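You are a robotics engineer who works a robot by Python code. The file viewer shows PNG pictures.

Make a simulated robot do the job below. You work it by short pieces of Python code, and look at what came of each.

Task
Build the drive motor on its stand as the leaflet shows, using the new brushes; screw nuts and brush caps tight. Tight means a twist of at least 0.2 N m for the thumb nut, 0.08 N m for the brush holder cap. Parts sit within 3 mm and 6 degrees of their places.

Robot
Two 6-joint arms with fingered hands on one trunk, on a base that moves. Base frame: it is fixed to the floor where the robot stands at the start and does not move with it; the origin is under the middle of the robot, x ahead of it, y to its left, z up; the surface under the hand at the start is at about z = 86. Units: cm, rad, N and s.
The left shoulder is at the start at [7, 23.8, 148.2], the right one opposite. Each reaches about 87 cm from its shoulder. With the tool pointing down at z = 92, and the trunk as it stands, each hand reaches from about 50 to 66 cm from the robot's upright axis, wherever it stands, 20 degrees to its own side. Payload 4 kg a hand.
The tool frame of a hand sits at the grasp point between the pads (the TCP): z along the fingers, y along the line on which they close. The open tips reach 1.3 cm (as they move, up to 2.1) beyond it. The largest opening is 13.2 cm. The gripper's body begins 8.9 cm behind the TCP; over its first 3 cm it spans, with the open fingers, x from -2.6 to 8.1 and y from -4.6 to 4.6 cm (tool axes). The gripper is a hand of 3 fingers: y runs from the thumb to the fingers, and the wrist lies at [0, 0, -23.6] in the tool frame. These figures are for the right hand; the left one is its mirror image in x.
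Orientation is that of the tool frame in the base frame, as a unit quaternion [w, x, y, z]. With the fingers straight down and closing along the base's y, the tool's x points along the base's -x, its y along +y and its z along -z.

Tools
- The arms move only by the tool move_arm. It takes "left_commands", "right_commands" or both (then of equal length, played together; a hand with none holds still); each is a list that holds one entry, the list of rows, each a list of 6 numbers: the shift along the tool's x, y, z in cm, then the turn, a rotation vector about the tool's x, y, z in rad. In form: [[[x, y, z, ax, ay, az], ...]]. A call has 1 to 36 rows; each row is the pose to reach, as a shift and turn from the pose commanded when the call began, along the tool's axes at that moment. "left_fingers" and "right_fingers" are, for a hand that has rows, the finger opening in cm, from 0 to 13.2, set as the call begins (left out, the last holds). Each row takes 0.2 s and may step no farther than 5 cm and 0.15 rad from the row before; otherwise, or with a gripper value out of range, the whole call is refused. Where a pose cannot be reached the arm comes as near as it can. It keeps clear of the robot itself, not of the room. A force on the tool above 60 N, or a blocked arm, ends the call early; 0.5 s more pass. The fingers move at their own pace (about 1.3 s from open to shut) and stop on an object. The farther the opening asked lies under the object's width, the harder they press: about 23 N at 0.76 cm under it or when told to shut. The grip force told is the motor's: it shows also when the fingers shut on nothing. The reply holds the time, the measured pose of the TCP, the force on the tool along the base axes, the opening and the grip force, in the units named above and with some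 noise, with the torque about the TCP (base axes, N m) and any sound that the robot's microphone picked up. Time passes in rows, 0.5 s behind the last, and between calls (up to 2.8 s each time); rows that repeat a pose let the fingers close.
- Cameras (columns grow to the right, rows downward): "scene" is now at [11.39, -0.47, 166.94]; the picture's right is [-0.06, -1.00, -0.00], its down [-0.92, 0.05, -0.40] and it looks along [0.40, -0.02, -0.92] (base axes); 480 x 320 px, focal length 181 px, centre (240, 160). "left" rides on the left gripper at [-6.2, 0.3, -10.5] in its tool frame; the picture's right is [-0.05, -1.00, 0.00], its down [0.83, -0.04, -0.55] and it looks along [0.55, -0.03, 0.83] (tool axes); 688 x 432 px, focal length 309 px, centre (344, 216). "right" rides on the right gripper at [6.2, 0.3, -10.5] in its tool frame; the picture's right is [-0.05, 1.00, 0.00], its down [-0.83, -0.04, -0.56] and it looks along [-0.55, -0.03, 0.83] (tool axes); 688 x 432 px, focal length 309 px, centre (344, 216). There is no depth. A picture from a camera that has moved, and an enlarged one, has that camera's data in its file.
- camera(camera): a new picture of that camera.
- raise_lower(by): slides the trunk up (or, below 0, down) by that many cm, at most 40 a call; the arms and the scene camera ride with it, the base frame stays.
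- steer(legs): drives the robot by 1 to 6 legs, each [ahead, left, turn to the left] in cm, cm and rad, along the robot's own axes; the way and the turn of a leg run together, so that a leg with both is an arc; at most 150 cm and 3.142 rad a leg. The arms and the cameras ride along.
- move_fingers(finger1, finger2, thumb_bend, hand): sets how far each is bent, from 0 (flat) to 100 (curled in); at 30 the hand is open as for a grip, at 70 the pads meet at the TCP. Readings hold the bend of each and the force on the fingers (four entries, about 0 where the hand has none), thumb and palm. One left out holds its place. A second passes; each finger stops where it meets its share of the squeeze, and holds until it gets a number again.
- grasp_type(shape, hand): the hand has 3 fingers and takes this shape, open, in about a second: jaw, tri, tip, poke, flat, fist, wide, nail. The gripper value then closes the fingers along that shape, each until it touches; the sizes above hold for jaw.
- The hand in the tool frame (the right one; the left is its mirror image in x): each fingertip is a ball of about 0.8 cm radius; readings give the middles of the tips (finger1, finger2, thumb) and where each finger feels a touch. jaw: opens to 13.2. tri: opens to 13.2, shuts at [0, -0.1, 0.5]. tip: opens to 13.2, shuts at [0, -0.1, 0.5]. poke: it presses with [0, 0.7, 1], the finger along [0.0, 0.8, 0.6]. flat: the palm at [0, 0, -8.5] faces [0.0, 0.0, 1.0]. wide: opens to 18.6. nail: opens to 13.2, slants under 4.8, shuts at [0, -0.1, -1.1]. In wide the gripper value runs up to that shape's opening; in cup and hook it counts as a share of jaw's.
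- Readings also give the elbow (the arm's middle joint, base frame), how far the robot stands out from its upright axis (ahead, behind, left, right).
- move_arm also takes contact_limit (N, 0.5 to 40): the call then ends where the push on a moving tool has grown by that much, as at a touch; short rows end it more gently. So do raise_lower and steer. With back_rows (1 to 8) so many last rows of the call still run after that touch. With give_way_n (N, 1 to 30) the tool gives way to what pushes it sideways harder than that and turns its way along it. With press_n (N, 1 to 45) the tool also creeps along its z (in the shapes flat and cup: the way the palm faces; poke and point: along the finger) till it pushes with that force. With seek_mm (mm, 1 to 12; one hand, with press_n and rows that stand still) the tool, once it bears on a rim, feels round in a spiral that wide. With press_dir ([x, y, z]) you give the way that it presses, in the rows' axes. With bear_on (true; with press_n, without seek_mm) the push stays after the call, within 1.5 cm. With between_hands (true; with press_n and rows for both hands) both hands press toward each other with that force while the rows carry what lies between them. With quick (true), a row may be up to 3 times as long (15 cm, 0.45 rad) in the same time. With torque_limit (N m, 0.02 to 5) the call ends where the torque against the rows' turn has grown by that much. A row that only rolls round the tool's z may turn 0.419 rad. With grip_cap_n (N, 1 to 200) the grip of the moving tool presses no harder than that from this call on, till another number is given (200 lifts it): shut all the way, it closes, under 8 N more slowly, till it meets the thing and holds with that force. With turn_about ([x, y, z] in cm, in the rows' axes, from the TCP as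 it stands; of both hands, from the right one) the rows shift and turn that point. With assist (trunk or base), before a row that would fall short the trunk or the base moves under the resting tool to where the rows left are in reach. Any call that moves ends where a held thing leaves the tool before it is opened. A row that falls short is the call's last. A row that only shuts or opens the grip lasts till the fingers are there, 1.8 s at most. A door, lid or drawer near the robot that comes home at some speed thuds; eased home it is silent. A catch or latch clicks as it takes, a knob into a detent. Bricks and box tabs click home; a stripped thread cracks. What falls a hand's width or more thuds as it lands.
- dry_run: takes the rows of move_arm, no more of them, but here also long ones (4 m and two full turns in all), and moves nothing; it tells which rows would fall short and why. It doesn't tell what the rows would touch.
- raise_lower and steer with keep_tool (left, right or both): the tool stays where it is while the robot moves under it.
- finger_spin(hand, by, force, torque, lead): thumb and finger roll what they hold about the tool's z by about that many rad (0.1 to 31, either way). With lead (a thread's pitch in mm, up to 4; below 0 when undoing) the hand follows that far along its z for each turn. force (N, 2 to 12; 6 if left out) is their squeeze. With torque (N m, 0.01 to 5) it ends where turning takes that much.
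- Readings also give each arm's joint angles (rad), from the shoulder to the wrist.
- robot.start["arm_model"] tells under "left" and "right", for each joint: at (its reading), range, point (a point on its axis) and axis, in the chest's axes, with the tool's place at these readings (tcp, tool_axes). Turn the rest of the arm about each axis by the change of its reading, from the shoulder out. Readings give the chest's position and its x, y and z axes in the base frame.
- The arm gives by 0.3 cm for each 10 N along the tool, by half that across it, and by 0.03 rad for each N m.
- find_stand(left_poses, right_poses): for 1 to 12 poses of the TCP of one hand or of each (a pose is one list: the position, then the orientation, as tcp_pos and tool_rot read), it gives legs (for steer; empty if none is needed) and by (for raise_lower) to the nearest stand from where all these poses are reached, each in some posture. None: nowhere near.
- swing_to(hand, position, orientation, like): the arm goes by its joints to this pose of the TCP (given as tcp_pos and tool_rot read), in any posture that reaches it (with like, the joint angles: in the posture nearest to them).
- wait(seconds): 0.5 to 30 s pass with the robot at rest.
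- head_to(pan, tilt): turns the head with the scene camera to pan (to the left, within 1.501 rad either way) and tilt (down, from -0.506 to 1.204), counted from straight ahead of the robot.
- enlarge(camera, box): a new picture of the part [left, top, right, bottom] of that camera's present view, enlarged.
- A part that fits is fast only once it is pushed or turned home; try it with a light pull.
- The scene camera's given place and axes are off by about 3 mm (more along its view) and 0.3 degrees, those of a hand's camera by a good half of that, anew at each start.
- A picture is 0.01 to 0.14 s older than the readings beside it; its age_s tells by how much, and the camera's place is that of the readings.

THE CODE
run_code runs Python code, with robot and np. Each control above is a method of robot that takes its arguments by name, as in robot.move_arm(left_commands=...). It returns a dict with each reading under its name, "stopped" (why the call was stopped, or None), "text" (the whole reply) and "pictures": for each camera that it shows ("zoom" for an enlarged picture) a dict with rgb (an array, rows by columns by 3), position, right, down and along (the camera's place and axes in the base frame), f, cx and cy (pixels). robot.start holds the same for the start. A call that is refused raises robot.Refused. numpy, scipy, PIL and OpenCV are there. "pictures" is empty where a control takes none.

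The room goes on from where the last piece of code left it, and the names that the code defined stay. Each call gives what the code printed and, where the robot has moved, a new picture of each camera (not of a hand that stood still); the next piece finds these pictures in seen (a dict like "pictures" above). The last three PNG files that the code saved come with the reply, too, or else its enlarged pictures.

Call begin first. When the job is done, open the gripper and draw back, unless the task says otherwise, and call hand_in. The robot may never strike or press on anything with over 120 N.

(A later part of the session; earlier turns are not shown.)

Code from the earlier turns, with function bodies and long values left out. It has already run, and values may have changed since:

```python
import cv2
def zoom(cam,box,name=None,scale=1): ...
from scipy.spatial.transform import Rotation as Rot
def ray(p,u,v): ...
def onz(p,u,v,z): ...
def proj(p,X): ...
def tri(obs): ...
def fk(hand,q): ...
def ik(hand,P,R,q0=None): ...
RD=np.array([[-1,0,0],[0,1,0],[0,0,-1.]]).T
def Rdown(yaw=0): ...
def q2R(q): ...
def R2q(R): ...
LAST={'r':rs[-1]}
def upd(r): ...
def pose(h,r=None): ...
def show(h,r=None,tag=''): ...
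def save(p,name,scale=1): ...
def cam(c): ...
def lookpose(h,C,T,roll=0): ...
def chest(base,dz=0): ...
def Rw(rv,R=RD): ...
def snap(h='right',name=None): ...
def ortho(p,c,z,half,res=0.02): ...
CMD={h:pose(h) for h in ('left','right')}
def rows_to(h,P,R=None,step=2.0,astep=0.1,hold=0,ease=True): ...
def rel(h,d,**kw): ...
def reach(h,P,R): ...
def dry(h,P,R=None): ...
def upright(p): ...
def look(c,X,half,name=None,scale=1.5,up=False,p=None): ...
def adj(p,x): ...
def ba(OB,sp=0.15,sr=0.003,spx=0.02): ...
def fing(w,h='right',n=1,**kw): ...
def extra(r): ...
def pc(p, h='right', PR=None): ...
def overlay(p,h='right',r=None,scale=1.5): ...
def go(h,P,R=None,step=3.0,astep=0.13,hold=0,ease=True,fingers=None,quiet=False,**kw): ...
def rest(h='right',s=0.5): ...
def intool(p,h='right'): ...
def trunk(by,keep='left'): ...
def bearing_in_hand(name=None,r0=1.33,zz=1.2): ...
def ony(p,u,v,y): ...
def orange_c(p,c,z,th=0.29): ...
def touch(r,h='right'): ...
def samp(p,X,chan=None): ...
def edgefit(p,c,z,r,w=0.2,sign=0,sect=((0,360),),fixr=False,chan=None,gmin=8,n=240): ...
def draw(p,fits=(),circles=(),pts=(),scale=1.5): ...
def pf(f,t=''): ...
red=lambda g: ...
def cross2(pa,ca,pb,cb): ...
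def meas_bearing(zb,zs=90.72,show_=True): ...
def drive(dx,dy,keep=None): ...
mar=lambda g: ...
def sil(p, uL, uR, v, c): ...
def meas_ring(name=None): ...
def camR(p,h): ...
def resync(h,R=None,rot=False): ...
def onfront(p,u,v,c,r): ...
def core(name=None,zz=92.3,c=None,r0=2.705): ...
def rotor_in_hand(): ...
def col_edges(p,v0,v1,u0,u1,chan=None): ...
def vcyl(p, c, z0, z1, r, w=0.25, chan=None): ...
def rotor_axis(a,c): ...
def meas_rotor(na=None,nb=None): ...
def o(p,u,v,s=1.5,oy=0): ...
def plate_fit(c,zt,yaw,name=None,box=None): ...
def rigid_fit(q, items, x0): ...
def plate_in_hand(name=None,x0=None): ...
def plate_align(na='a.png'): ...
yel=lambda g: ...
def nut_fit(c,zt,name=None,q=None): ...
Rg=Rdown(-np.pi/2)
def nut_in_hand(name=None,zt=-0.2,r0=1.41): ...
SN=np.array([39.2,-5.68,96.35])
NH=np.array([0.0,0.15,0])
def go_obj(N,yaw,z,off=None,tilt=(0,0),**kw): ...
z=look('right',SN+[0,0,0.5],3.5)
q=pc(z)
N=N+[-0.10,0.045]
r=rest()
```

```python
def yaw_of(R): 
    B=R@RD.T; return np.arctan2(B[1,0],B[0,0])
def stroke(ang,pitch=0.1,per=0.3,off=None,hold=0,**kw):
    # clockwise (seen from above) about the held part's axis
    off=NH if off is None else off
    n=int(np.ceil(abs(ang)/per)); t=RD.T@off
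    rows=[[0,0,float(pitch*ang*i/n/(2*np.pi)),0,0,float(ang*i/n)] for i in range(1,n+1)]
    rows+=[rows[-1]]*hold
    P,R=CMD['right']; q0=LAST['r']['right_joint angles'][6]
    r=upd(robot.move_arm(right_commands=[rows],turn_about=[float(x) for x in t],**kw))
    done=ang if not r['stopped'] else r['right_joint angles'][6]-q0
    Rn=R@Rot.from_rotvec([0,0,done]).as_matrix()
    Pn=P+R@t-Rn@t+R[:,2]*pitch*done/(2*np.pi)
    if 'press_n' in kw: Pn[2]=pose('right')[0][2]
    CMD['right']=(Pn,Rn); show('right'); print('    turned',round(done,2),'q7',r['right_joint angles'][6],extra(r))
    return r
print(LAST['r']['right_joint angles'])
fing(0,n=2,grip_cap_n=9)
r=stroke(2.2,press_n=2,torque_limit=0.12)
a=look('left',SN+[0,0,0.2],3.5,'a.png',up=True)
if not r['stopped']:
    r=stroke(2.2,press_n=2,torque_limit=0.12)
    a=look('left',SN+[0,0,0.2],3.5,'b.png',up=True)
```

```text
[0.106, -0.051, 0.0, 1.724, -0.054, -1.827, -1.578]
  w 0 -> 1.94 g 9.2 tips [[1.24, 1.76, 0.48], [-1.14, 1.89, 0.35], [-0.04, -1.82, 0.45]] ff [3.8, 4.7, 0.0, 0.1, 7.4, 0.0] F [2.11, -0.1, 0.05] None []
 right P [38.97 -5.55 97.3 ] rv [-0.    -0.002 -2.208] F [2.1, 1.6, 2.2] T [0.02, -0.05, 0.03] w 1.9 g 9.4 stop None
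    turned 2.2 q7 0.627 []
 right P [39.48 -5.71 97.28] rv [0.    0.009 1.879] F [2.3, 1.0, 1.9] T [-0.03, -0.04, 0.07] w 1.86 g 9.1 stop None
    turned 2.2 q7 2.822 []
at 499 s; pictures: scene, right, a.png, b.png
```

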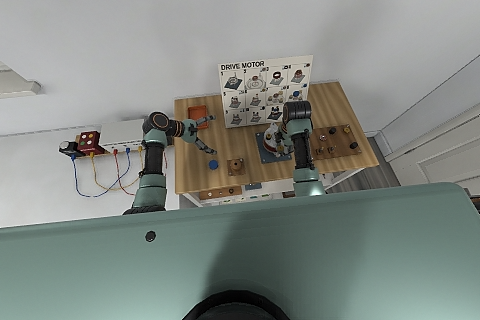

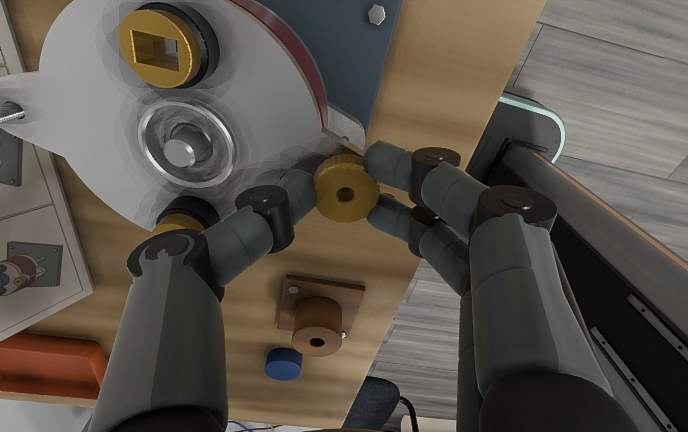

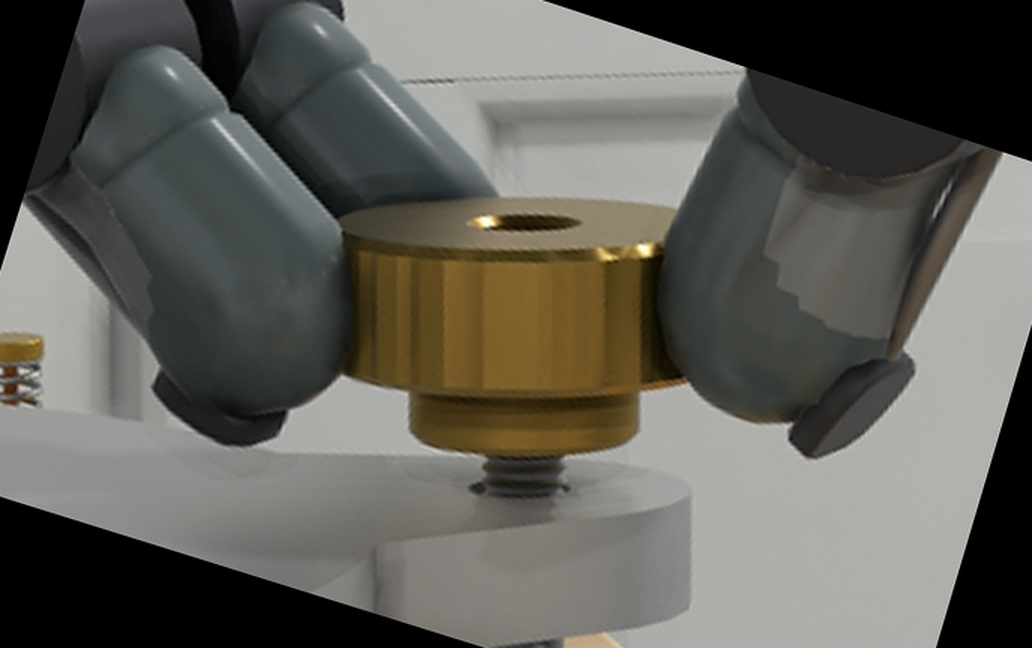

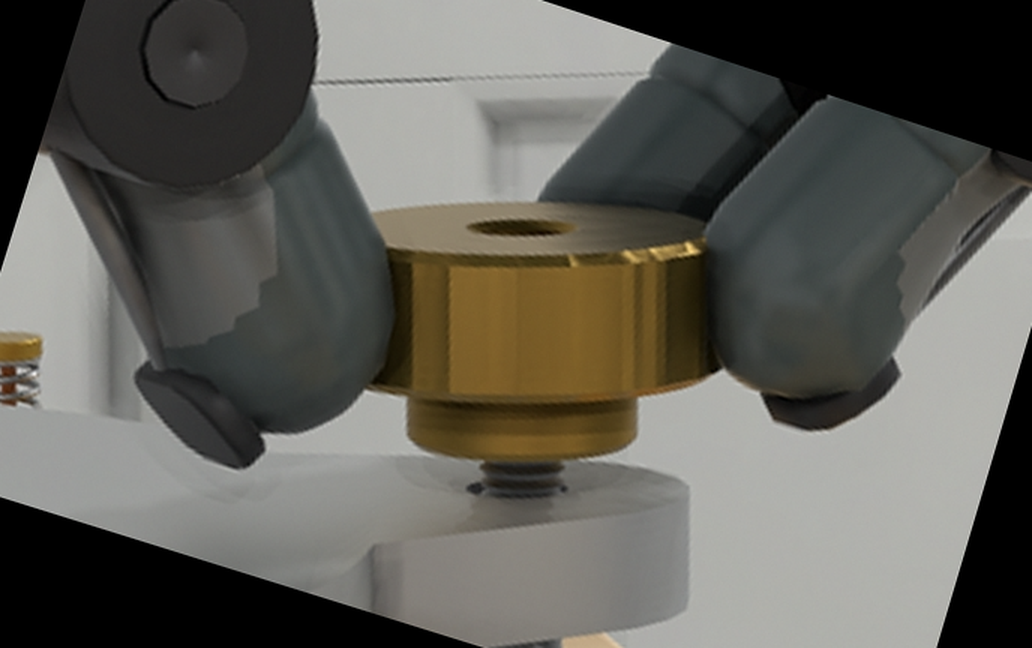

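```python
def unwind(open_w,to=-2.85,dxy=(0,0),dz=0):
    fing(open_w,n=3)
    if any(dxy) or dz: rel('right',[dxy[0],dxy[1],dz],step=0.5,quiet=True)
    q7=LAST['r']['right_joint angles'][6]
    return stroke(to-q7,pitch=0,per=0.4)
def regrip(g,n=6):
    r=fing(0,n=n,grip_cap_n=g); print('    touch',touch(r)); return r
unwind(3.4,dxy=(0.06,0.035),dz=0.03)
regrip(9)
r=stroke(5.7,torque_limit=0.12,per=0.3)
a=look('left',SN+[0,0,0.2],3.5,'a.png',up=True)
if not r['stopped']:
    unwind(3.4); regrip(9)
    r=stroke(5.7,torque_limit=0.12,per=0.3)
    a=look('left',SN+[0,0,0.2],3.5,'b.png',up=True)
```

```text
w 3.4 -> 3.15 g 0.0 tips [[1.26, 2.45, 0.58], [-1.14, 2.51, 0.71], [0.02, -2.69, 0.53]] ff [0.1, 0.0, 0.0, 0.1, 0.0, 0.1] F [0.25, 0.11, 0.52] None []
 right P [39.24 -5.76 97.25] rv [0.002 0.    1.277] F [0.0, -0.2, -0.5] T [0.03, 0.0, -0.01] w 3.14 g 0.1 stop None
    turned -5.68 q7 -2.859 []
  w 0 -> 1.61 g 8.9 tips [[1.28, 1.63, 0.57], [-1.24, 1.78, 0.6], [-0.01, -1.82, 0.35]] ff [4.4, 4.6, 0.0, 0.0, 9.7, 0.0] F [0.21, -0.21, 0.06] None []
    touch [[0.78, 1.12, 0.48], [-0.88, 1.28, 0.57], [0.1, -1.13, 0.52]]
 right P [39.37 -5.65 97.14] rv [-0.002  0.002  1.859] F [1.3, 0.6, 0.3] T [0.0, -0.02, -0.01] w 1.71 g 8.6 stop None
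    turned 5.7 q7 2.843 []
  w 3.4 -> 3.52 g 0.0 tips [[1.09, 2.53, 0.54], [-1.21, 2.43, 0.47], [-0.03, -2.64, 0.48]] ff [0.0, 0.0, 0.1, 0.0, 0.1, 0.0] F [0.56, -0.01, 0.1] None []
 right P [39.26 -5.74 97.08] rv [-0.002  0.002  1.273] F [0.0, -0.2, 0.2] T [0.0, 0.01, 0.01] w 3.49 g 0.1 stop None
    turned -5.69 q7 -2.854 []
  w 0 -> 1.89 g 7.8 tips [[1.21, 1.6, 0.43], [-1.17, 1.69, 0.56], [-0.06, -1.9, 0.37]] ff [3.0, 4.6, 0.0, 0.1, 6.6, 0.0] F [-0.66, 0.25, 0.18] None []
    touch [[0.8, 1.15, 0.5], [-0.85, 1.19, 0.59], [0.13, -1.27, 0.42]]
 right P [39.31 -5.56 97.14] rv [0.005 0.002 1.849] F [0.1, -0.4, 0.2] T [-0.01, -0.03, 0.06] w 1.81 g 6.0 stop None
    turned 5.7 q7 2.854 []
at 523 s; pictures: scene, a.png, b.png
```

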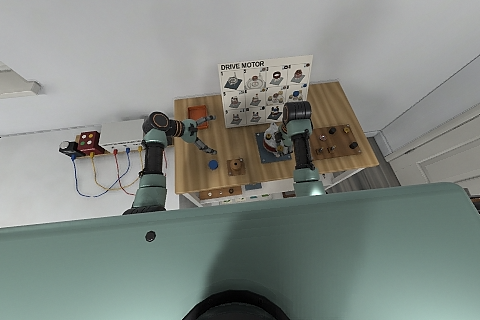

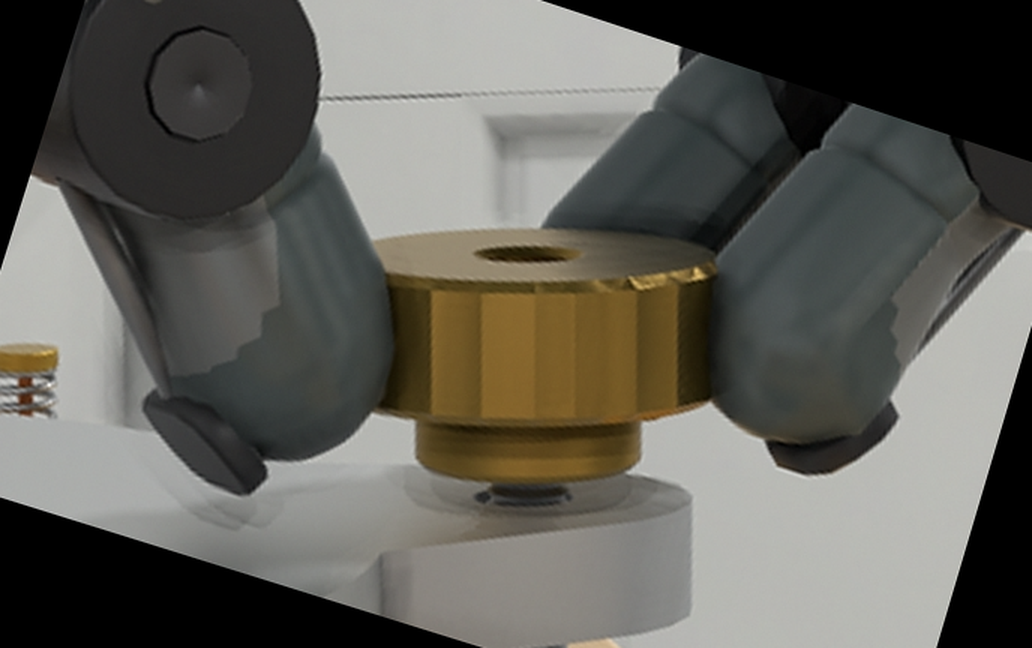

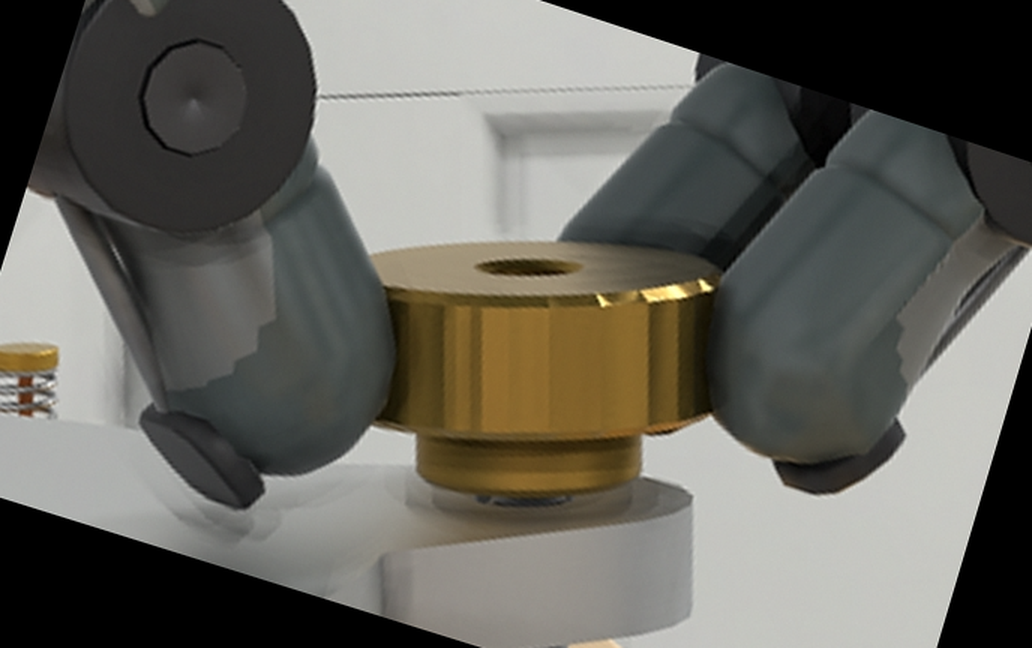

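```python
unwind(3.4,dz=0.04); regrip(9)
r=stroke(5.7,torque_limit=0.1,per=0.25,pitch=0.07)
a=look('left',SN+[0,0,0.2],3.5,'a.png',up=True)
fing(4.4,n=4)
NEAR=CMD['right'][0]+CMD['right'][1]@RD.T@NH; print('near axis',NEAR)
rel('right',[0,0,4],step=1.5)
q7=LAST['r']['right_joint angles'][6]; stroke(0.1-q7,pitch=0,per=0.4)
resync('right')
a=look('left',SN+[0,0,0.2],3.5,'b.png',up=True)
```

```text
w 3.4 -> 3.3 g 0.1 tips [[1.19, 2.4, 0.48], [-1.26, 2.46, 0.51], [-0.04, -2.51, 0.54]] ff [0.1, 0.0, 0.0, 0.0, 0.0, 0.0] F [-0.04, -0.19, 0.06] None []
 right P [39.35 -5.74 96.9 ] rv [0.002 0.002 1.27 ] F [0.1, 0.3, -0.5] T [0.01, 0.0, 0.02] w 3.26 g 0.2 stop None
    turned -5.7 q7 -2.847 []
  w 0 -> 1.89 g 8.9 tips [[1.2, 1.64, 0.54], [-1.2, 1.76, 0.57], [-0.09, -1.78, 0.44]] ff [3.6, 4.5, 0.0, 0.0, 9.8, 0.0] F [0.56, -0.05, 0.31] None []
    touch [[0.7, 1.27, 0.49], [-0.8, 1.4, 0.5], [-0.05, -1.16, 0.37]]
 right P [39.5  -5.62 96.98] rv [-0.007  0.     1.85 ] F [2.2, -0.1, 0.1] T [-0.01, -0.04, 0.02] w 1.73 g 9.1 stop None
    turned 5.7 q7 2.852 []
  w 4.4 -> 4.44 g 0.1 tips [[1.22, 3.03, 0.5], [-1.24, 2.94, 0.46], [0.01, -3.19, 0.44]] ff [0.0, 0.0, 0.0, 0.0, 0.1, 0.0] F [0.74, 0.06, -0.5] None []
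near axis [39.2   -5.61  97.105]
 right P [ 39.49  -5.62 101.01] rv [-0.005  0.002  1.855] F [0.3, -0.1, 0.1] T [0.0, 0.02, 0.02] w 4.44 g 0.0 stop None
 right P [ 38.95  -5.76 100.93] rv [-0.    -0.002 -1.692] F [0.0, -0.1, 0.2] T [0.0, -0.01, 0.01] w 4.44 g 0.1 stop None
    turned -2.74 q7 0.101 []
resync right [ 38.919  -5.737 100.994] was [ 39.051  -5.592 101.105] tcp-cam [ 0.043 -0.047 -0.068] rot err [-0.001 -0.001 -0.003] [-0.002 -0.001 -0.002]
at 540 s; pictures: scene, right, a.png, b.png
```

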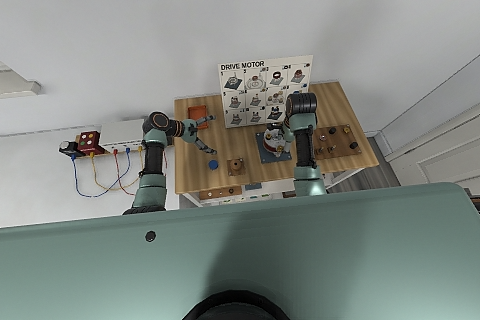

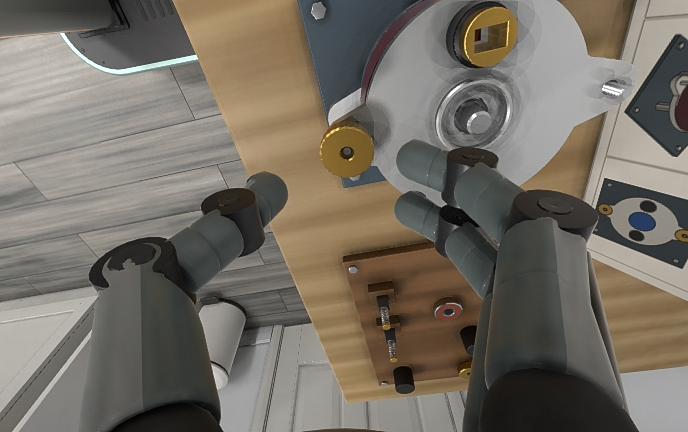

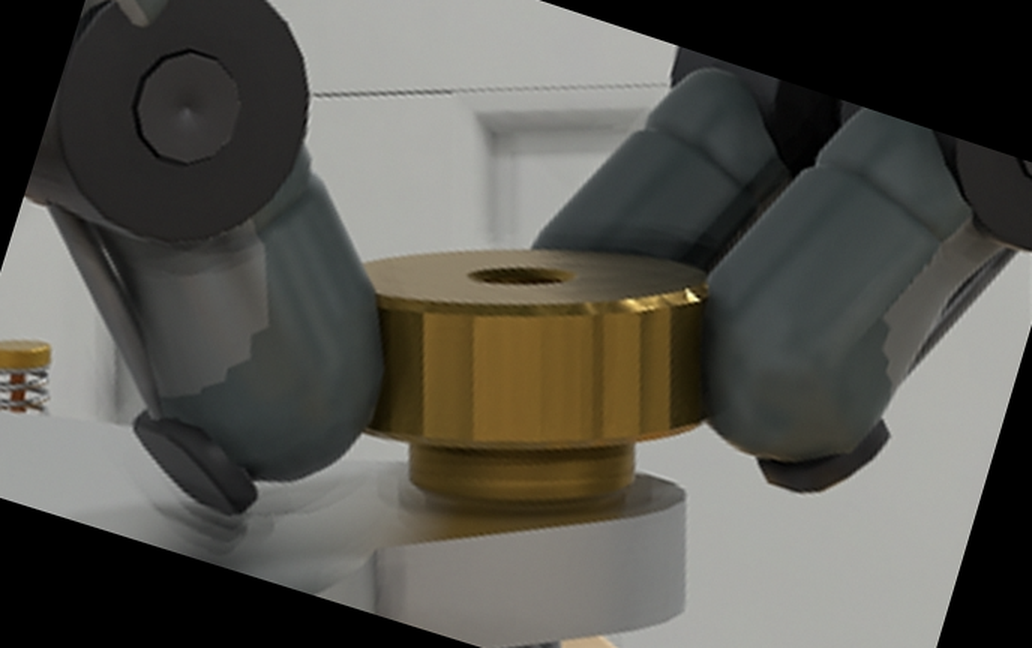

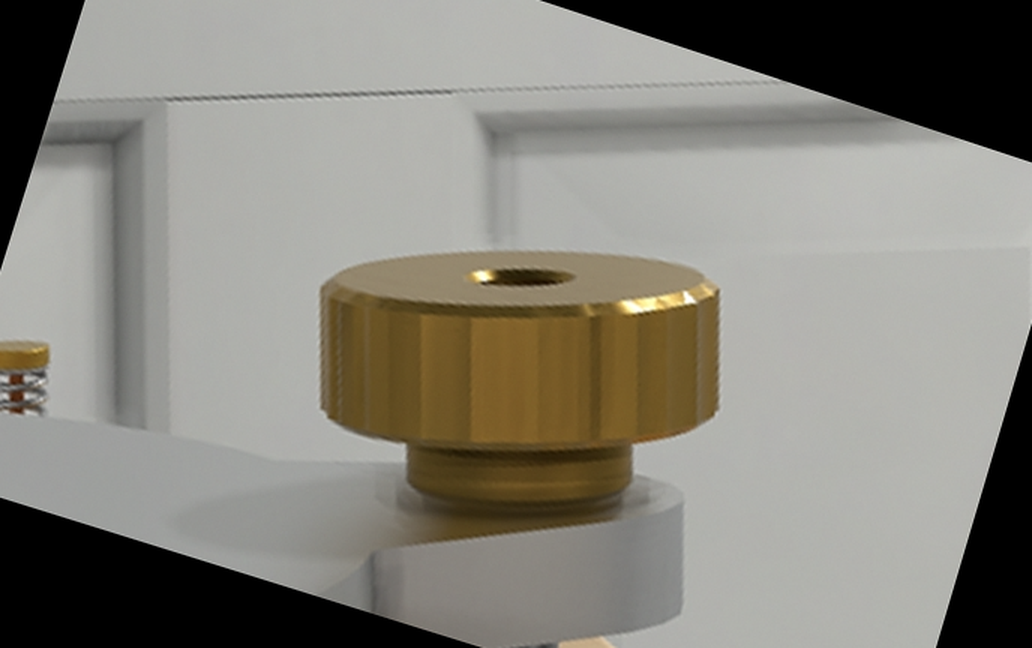

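```python
go('right',[44,-20,101],Rdown(-np.pi/2),step=3)
go('right',[48,-34.4,99],Rdown(-np.pi/2),step=3)
drive(0,-10,keep='left')
trunk(-5,'left')
Rg=Rdown(-np.pi/2); B=Rg@RD.T
print(dry('right',[50.3,-44.4,87.8],Rg))
go('right',[50.3,-44.4,90.3],Rg,step=1.5)
f,h=nut_fit([50.3,-44.4],88.38,'a.png')
```

```text
right P [ 44.09 -19.96 101.11] rv [ 0.002  0.002 -1.574] F [-0.2, -1.2, 0.5] T [-0.01, 0.01, 0.0] w 4.44 g 0.1 stop None
 right P [ 47.97 -34.46  99.03] rv [ 0.002  0.002 -1.574] F [0.2, 0.4, -0.5] T [0.01, -0.02, 0.01] w 4.44 g 0.0 stop None
base [-5.62, 6.1, -0.006] [-5.38, 6.34, 147.51] []
resync left [46.935 22.431 99.967] was [46.885 22.712 99.812] tcp-cam [-0.069  0.138  0.006] rot err [0.    0.004 0.   ] [-0.001  0.004  0.001]
resync right [ 47.965 -44.644  98.892] was [ 48.  -34.4  99. ] tcp-cam [ 0.071 -0.032  0.156] rot err [ 0.001 -0.001 -0.006] [ 0.001  0.001 -0.006]
trunk [-87.1, 6.9] [-5.34, 6.22, 142.64] []
   left exp [46.935 22.431 99.967] read [46.86 22.5  99.98]
   right exp [ 47.965 -44.644  93.892] read [ 47.97 -44.65  93.87]
True
 right P [ 50.21 -44.37  90.28] rv [ 0.002  0.002 -1.574] F [-0.2, 0.0, 0.8] T [0.0, -0.03, -0.04] w 4.44 g 0.1 stop None
rim (array([ 50.475, -44.782]), np.float64(1.488), 88.38, 38, 39, 0.015)
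hole (array([ 50.485, -44.747]), np.float64(0.427), 88.38, 14, 14, 0.011)
at 552 s; pictures: scene, right, left, a.png
```

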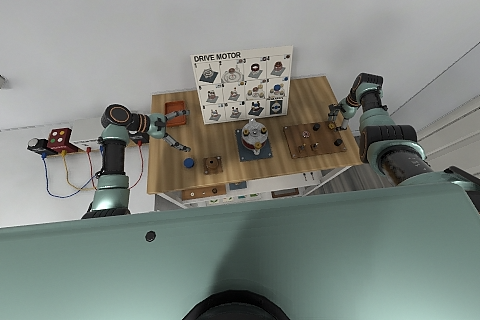

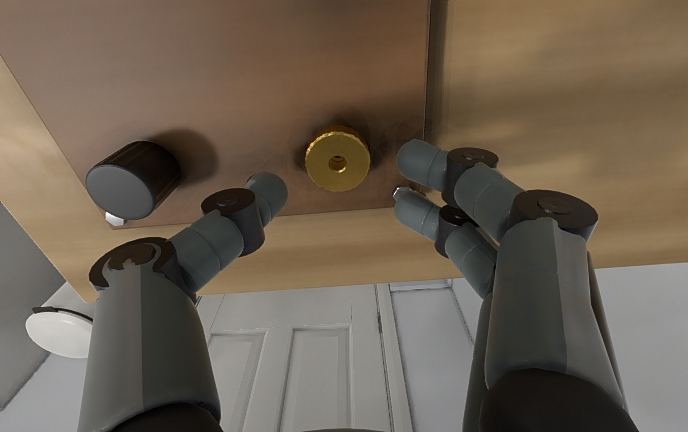

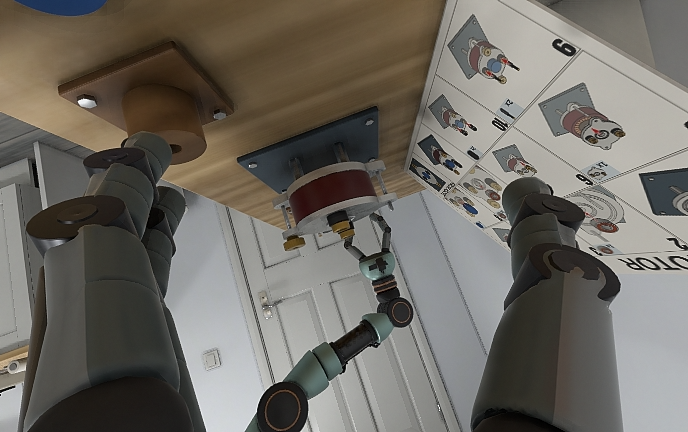

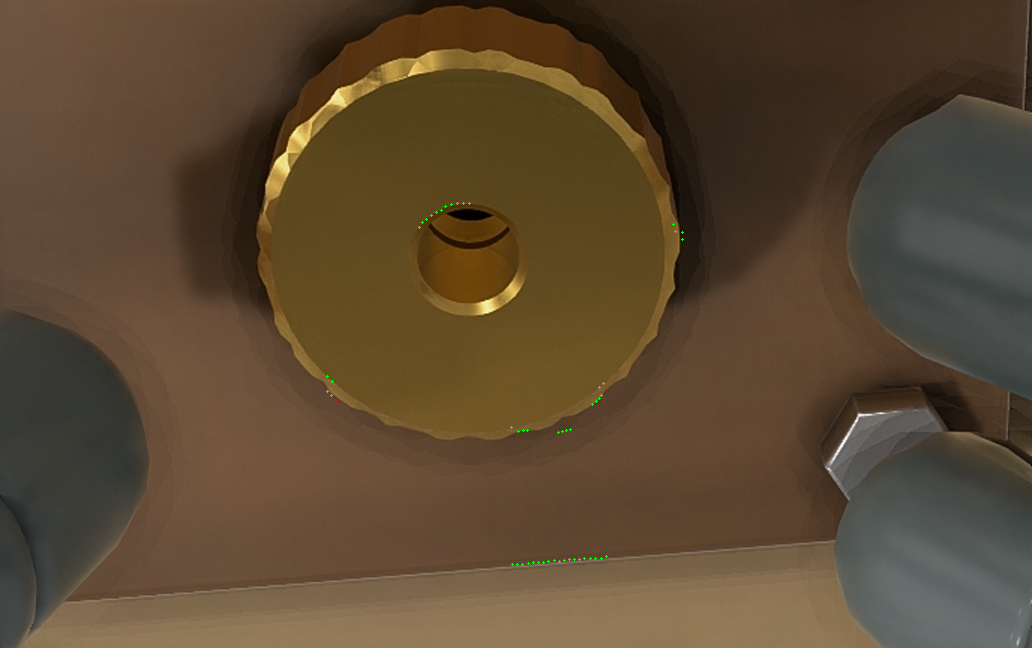

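```python
def nut_fit(c,zt,name=None,q=None):
    if q is None: q=pc(look('right',[c[0],c[1],zt],3.5))
    im,X,Y=ortho(q,c,zt,2.6,0.02); m=(yel(im.astype(float))>95)&(im[...,1].astype(int)*100>im[...,0].astype(int)*68)
    m=cv2.morphologyEx(m.astype(np.uint8),cv2.MORPH_OPEN,np.ones((5,5),np.uint8))
    n,lab,st,cen=cv2.connectedComponentsWithStats(m); k=1+np.argmax(st[1:,4]); c0=np.array([X[lab==k].mean(),Y[lab==k].mean()])
    f=edgefit(q,c0,zt,1.38,0.2,-1,chan=yel)
    h=edgefit(q,f['c'],zt,0.4,0.07,0,n=90,gmin=5)
    print('blob',c0,st[k,4]*4e-4); pf(f,'rim'); pf(h,'hole')
    if name: save(draw(q,[f,h]),name)
    return f,h
Rg=Rdown(-np.pi/2+0.5); B=Rg@RD.T
go('right',[50.05,-44.0,90.3],Rg,step=1)
f,h=nut_fit([50.05,-44.0],88.38,'a.png')
assert abs(f['r']-1.41)<0.05 and f['n']>120
Pg=np.r_[f['c'],89.3]-B@[-0.02,0.1,0]
go('right',Pg,Rg,step=0.5)
r=rel('right',[0,0,-1.3],step=0.07,ease=False,contact_limit=2.5)
r=rest(); nut_in_hand()
rel('right',[0,0,0.1],step=0.5)
r=fing(0,n=8,grip_cap_n=9); print(touch(r))
r=rel('right',[0,0,1.5],step=0.3,ease=False)
r=rest(); print(touch(r))
nut_in_hand('b.png')
```

```text
right P [ 50.06 -43.9   90.36] rv [ 0.004  0.002 -1.075] F [0.0, -0.8, 0.2] T [-0.02, -0.02, -0.01] w 4.44 g 0.0 stop None
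blob [ 49.968 -43.772] 5.2624
rim (array([ 49.949, -43.755]), np.float64(1.444), 88.38, 219, 229, 0.012)
hole (array([ 49.947, -43.744]), np.float64(0.36), 88.38, 77, 77, 0.011)
 right P [ 49.84 -43.74  89.29] rv [ 0.004  0.004 -1.075] F [0.1, 0.2, 0.3] T [-0.02, 0.0, 0.0] w 4.44 g 0.0 stop None
 right P [ 49.85 -43.93  88.67] rv [ 0.004  0.004 -1.075] F [0.6, -1.2, -0.3] T [0.01, -0.04, 0.02] w 4.56 g 0.0 stop stopped in row 13 (right hand): the force on the tool changed by as much as was asked; the commanded pose now lies on the row's line, as far along as the tool got
rest right P [ 49.85 -43.95  88.67] rv [ 0.004  0.004 -1.075] F [-0.71, 0.37, 0.02] T [-0.03, 0.01, 0.0] w 4.56 g 0.0 stop None
    tips [[1.22, 3.03, 0.5], [-1.24, 2.94, 0.46], [0.01, -3.19, 0.44]] ff [0.0, 0.0, 0.1, 0.0, 0.0, 0.0] []
nut in hand [-0.265  0.166 -0.008] raw [-0.157  0.163] 1.435 214 hole (array([-0.17 ,  0.166]), np.float64(0.36), 62)
 right P [ 49.83 -43.89  88.68] rv [ 0.004  0.004 -1.075] F [0.6, -0.5, 0.0] T [0.01, -0.01, -0.02] w 4.56 g 0.0 stop None
  w 0 -> 1.94 g 7.8 tips [[1.22, 1.6, 0.56], [-1.16, 1.57, 0.45], [0.05, -1.84, 0.42]] ff [3.9, 3.2, 0.0, 0.0, 6.7, 0.0] F [0.1, 0.1, -0.02] None []
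[[0.88, 1.12, 0.59], [-0.76, 1.12, 0.46], [-0.18, -1.33, 0.43]]
 right P [ 49.76 -43.89  90.24] rv [ 0.004  0.002 -1.075] F [-0.2, 0.3, -0.6] T [0.02, 0.01, -0.03] w 1.94 g 7.8 stop None
rest right P [ 49.75 -43.89  90.22] rv [ 0.004  0.004 -1.075] F [0.11, 0.12, -0.27] T [0.03, 0.0, 0.0] w 1.94 g 7.4 stop None
    tips [[1.22, 1.6, 0.56], [-1.16, 1.57, 0.45], [0.05, -1.84, 0.42]] ff [3.8, 3.3, 0.0, 0.0, 6.8, 0.1] []
[[0.88, 1.06, 0.51], [-0.83, 1.08, 0.53], [-0.03, -1.31, 0.39]]
nut in hand [ 0.35  -0.016 -0.881] raw [-0.039  0.002] 1.327 170 hole (array([-0.029, -0.009]), np.float64(0.402), 89)
at 565 s; pictures: scene, right, a.png, b.png
```

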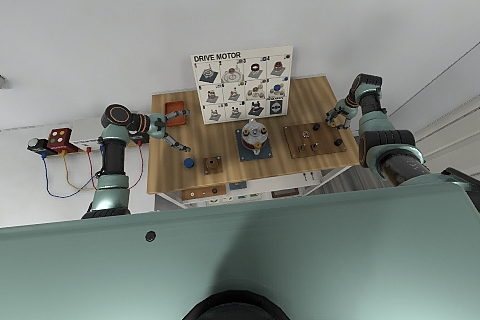

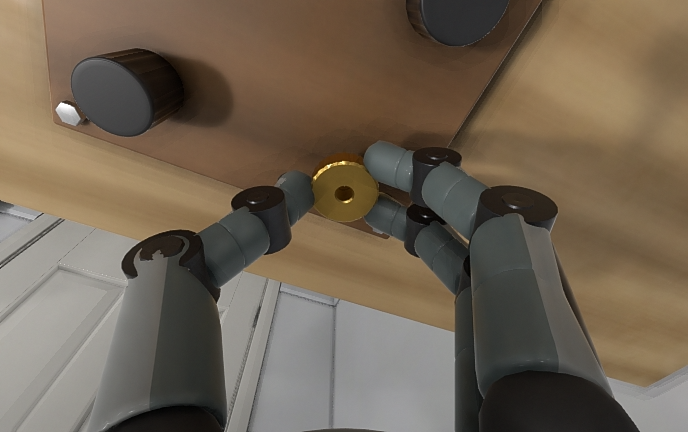

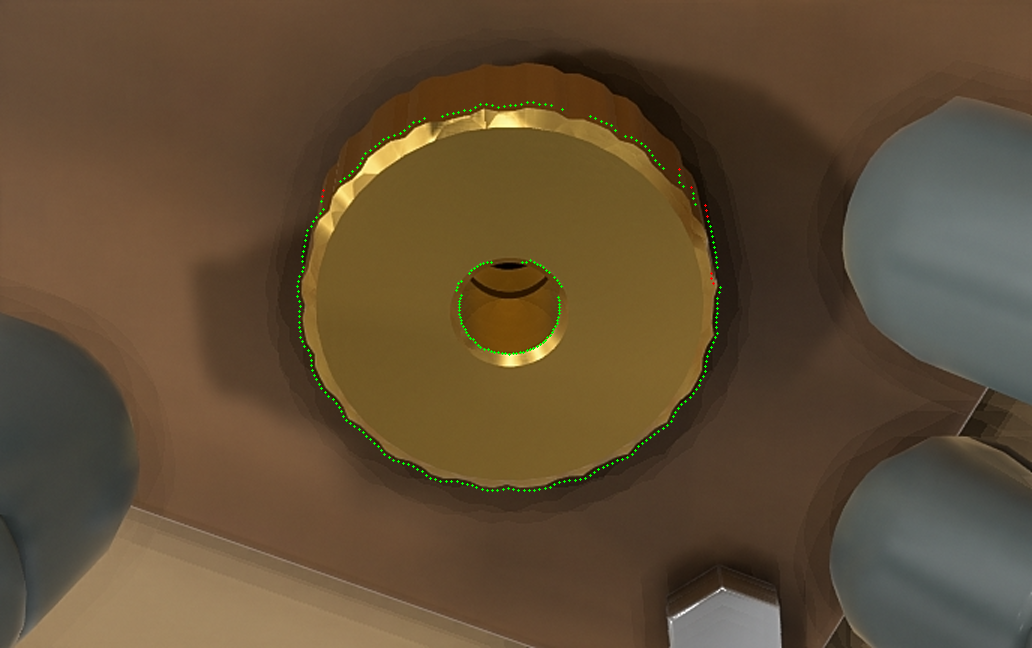

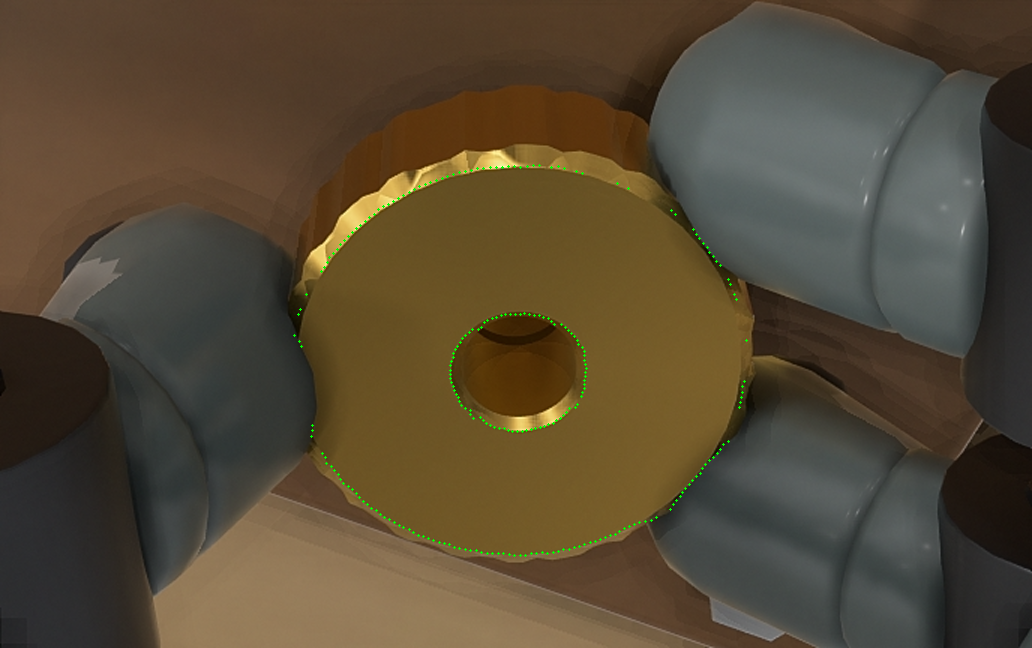

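```python
rel('right',[0,0,5],step=1.5)
trunk(5,'left')
drive(0,10.5,keep='left')
NH=np.array([-0.03,0.0,0])
SF=np.array([52.6,-5.15,96.35])
go('right',[51,-18,101],Rdown(-0.5),step=2.5)
N=SF[:2].copy()
go_obj(N,0,101,step=2.5)
go_obj(N,0,99.2,step=1)
nut_in_hand()
def see_nut(N,S_,na='a.png',nb='b.png'):
    a=look('left',S_+[0,0,1.2],4.5,na,up=True)
    z=look('right',S_+[0,0,0.5],3.5); q=pc(z)
    save(draw(q,[],[(N,95.15,0.3),(N,CMD['right'][0][2]-0.15,0.4)]),nb)
see_nut(N,SF)
```

```text
right P [ 49.71 -43.71  95.15] rv [ 0.004  0.002 -1.075] F [-0.2, 0.3, -0.6] T [0.0, -0.04, -0.01] w 1.94 g 8.1 stop None
trunk [-92.2, 1.8] [-5.39, 6.28, 147.4] []
   left exp [46.935 22.431 99.967] read [47.02 22.47 99.8 ]
   right exp [ 49.871 -43.82  100.27 ] read [ 49.8  -43.87 100.13]
base [-5.42, 16.73, -0.001] [-5.29, 16.69, 147.42] []
resync left [ 46.967  22.166 100.103] was [46.935 22.431 99.967] tcp-cam [-0.074  0.248 -0.025] rot err [-0.001  0.005 -0.   ] [ 0.     0.002 -0.001]
resync right [ 49.667 -33.536 100.219] was [ 49.871 -43.82  100.27 ] tcp-cam [ 0.006  0.051 -0.098] rot err [ 0.004  0.002 -0.006] [ 0.005  0.003 -0.004]
 right P [ 51.08 -18.04 101.1 ] rv [ 0.     0.006 -0.507] F [-0.8, -0.7, -0.5] T [-0.01, -0.03, 0.01] w 1.88 g 6.2 stop None
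 right P [ 52.86  -4.95 101.16] rv [ 0.004  0.002 -0.008] F [0.1, 0.4, 0.2] T [0.02, 0.02, 0.02] w 1.88 g 6.2 stop None
 right P [52.9  -5.06 99.35] rv [ 0.004  0.004 -0.01 ] F [0.1, -0.2, -0.2] T [-0.01, -0.01, 0.0] w 1.84 g 5.7 stop None
nut in hand [-0.105 -0.039 -0.197] raw [-0.103 -0.04 ] 1.41 160 hole (array([-0.124, -0.033]), np.float64(0.375), 49)
at 579 s; pictures: scene, right, a.png, b.png
```

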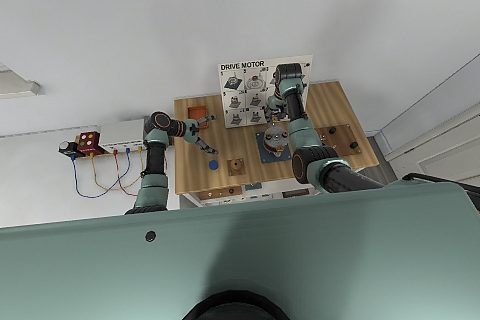

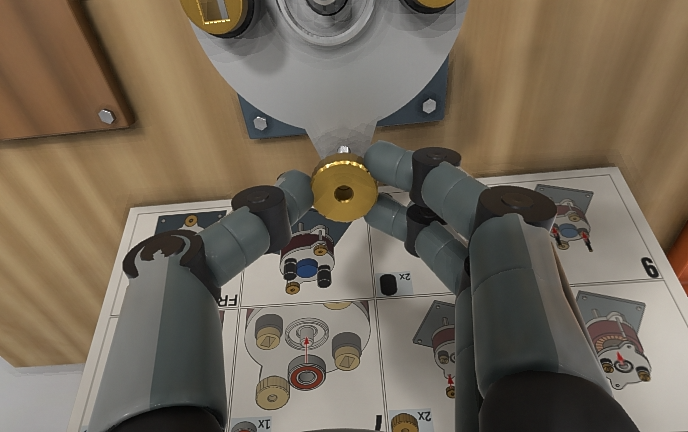

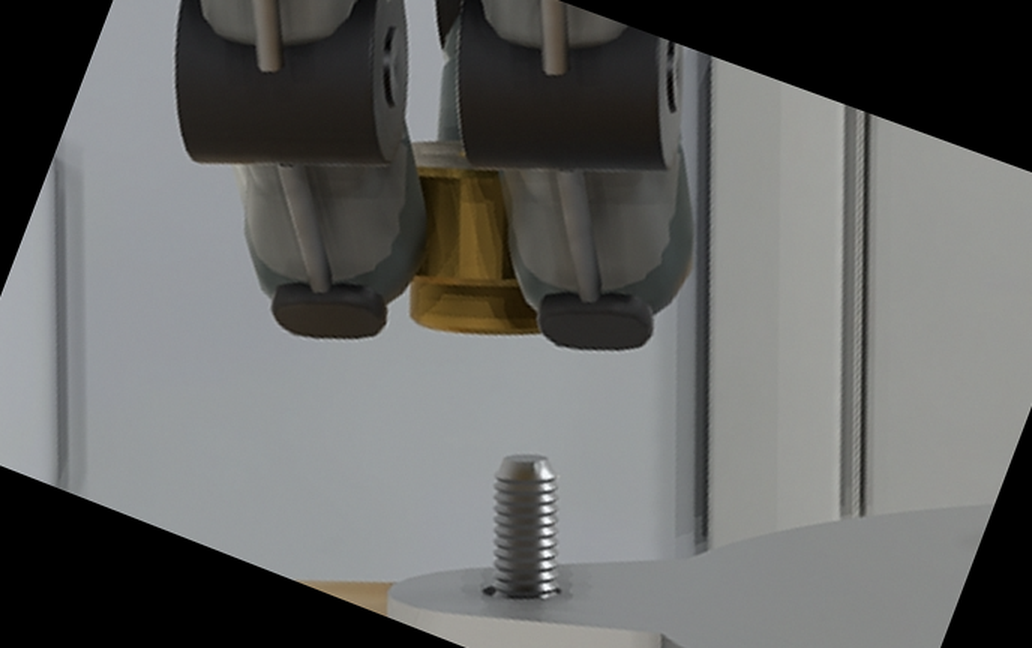

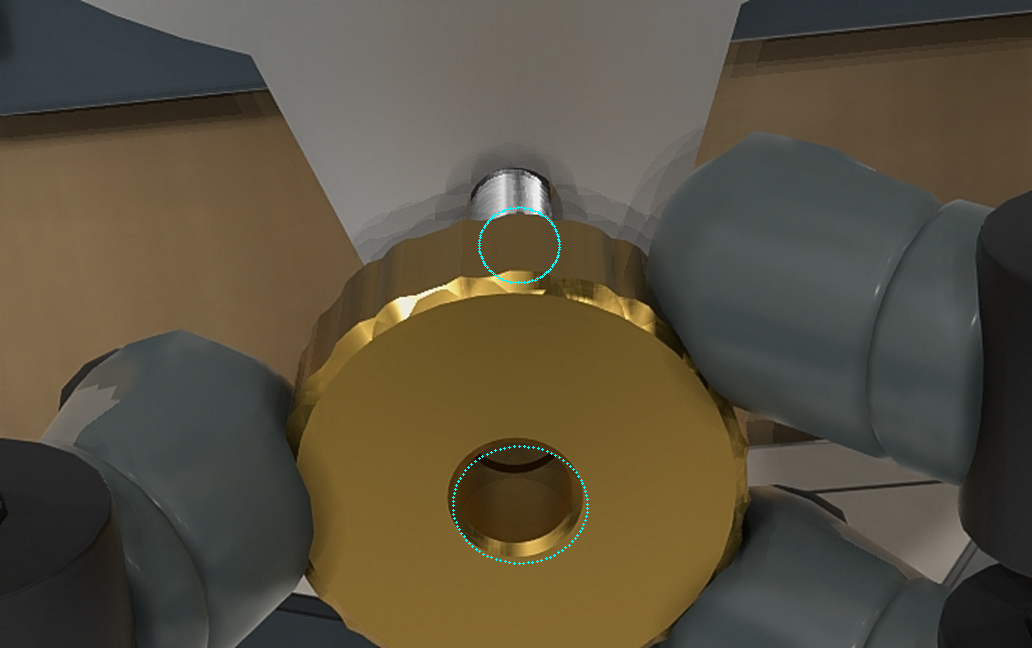

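```python
N=N+[-0.215-0.04,-0.035-0.035]; NH=np.array([-0.07,-0.035,0])
go_obj(N,0,98.15,step=0.4,tilt=(-0.004,-0.003))
see_nut(N,SF)
```

```text
right P [52.59 -5.14 98.3 ] rv [ 0.004  0.004 -0.01 ] F [-0.6, 0.4, -0.2] T [-0.03, 0.01, -0.03] w 1.84 g 5.8 stop None
at 580 s; pictures: scene, right, a.png, b.png
```

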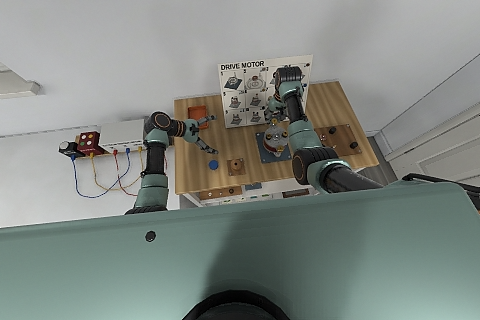

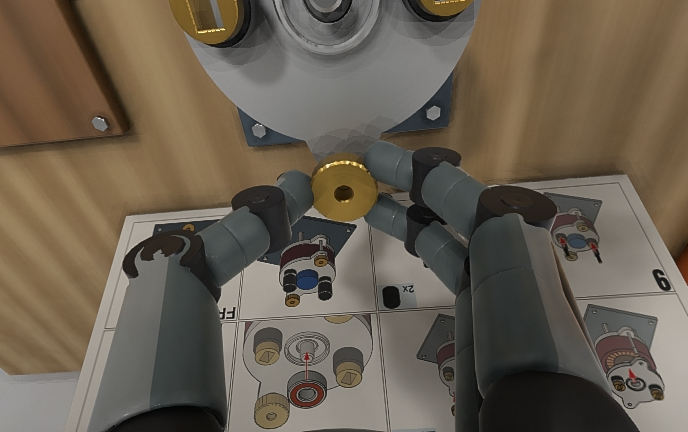

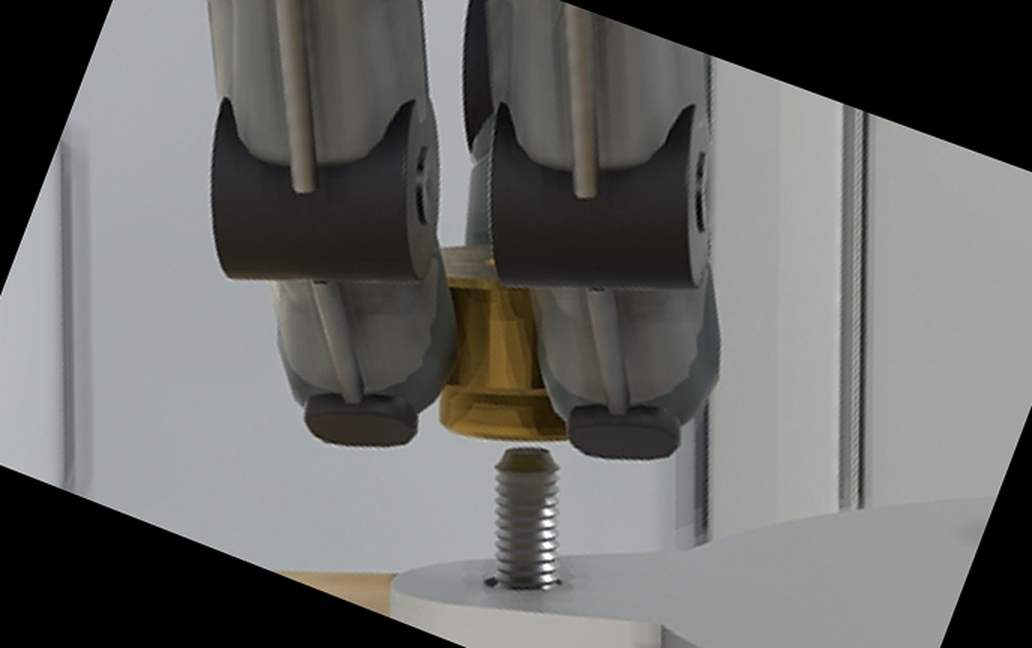

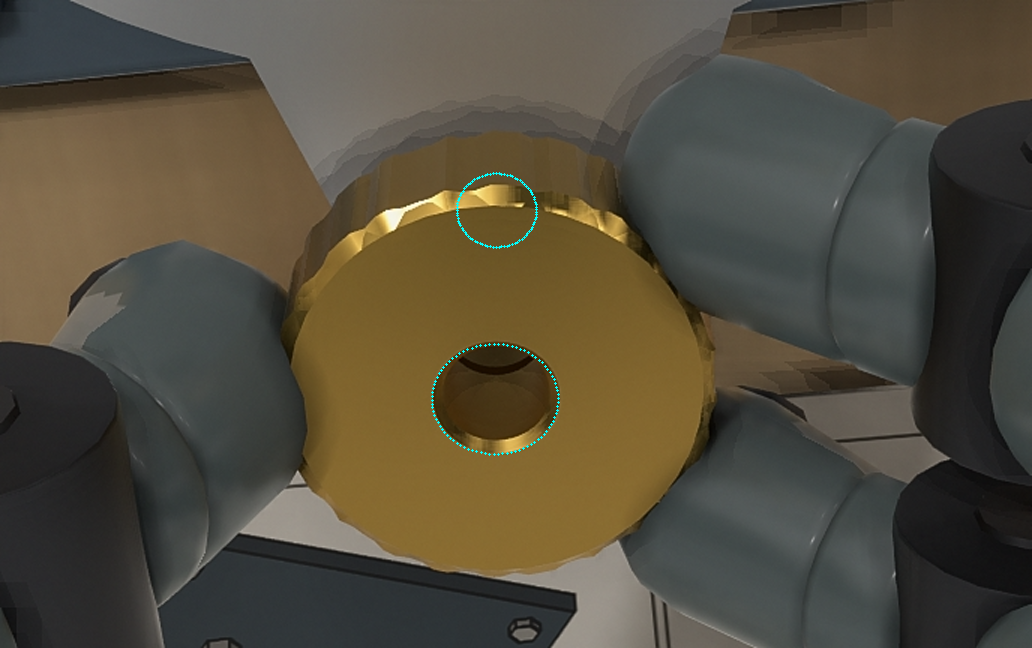

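```python
rel('right',[0.02,0,0],step=0.5,quiet=True)
r=rel('right',[0,0,-1.6],step=0.05,ease=False,contact_limit=2.5)
r=rest(); print(touch(r))
a=look('left',SF+[0,0,0.2],3.5,'a.png',up=True)
if CMD['right'][0][2]<97.55:
    fing(0,n=2,grip_cap_n=9)
    r=stroke(2.2,press_n=2,torque_limit=0.12)
    a=look('left',SF+[0,0,0.2],3.5,'b.png',up=True)
    if not r['stopped']:
        r=stroke(2.2,press_n=2,torque_limit=0.12)
        a=look('left',SF+[0,0,0.2],3.5,'c.png',up=True)
```

```text
right P [52.64 -5.15 97.33] rv [ 0.004  0.004 -0.01 ] F [1.0, 0.1, -2.3] T [0.0, 0.04, -0.03] w 2.0 g 6.7 stop stopped in row 20 (right hand): the force on the tool changed by as much as was asked; the commanded pose now lies on the row's line, as far along as the tool got
rest right P [52.64 -5.15 97.34] rv [ 0.004  0.004 -0.01 ] F [0.87, 0.1, -2.27] T [-0.01, 0.01, 0.0] w 1.96 g 9.2 stop None
    tips [[1.18, 1.64, 0.53], [-1.2, 1.6, 0.5], [-0.04, -1.88, 0.42]] ff [3.9, 3.7, 0.0, 0.0, 6.9, 0.1] []
[[0.91, 1.03, 0.48], [-0.77, 1.1, 0.43], [-0.08, -1.21, 0.45]]
  w 0 -> 1.96 g 9.2 tips [[1.18, 1.64, 0.53], [-1.2, 1.6, 0.5], [-0.04, -1.88, 0.42]] ff [3.9, 3.7, 0.0, 0.1, 7.0, 0.1] F [0.77, -0.19, -2.0] None []
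 right P [52.45 -4.95 97.23] rv [-0.    -0.    -2.211] F [-0.9, 3.0, 1.9] T [0.03, -0.02, 0.06] w 1.87 g 8.9 stop None
    turned 2.2 q7 0.654 []
 right P [52.66 -5.03 97.18] rv [ 0.002 -0.002  1.872] F [2.9, 2.3, 0.3] T [0.0, 0.03, 0.04] w 1.9 g 9.0 stop None
    turned 2.2 q7 2.855 []
at 590 s; pictures: scene, right, a.png, b.png, c.png
```

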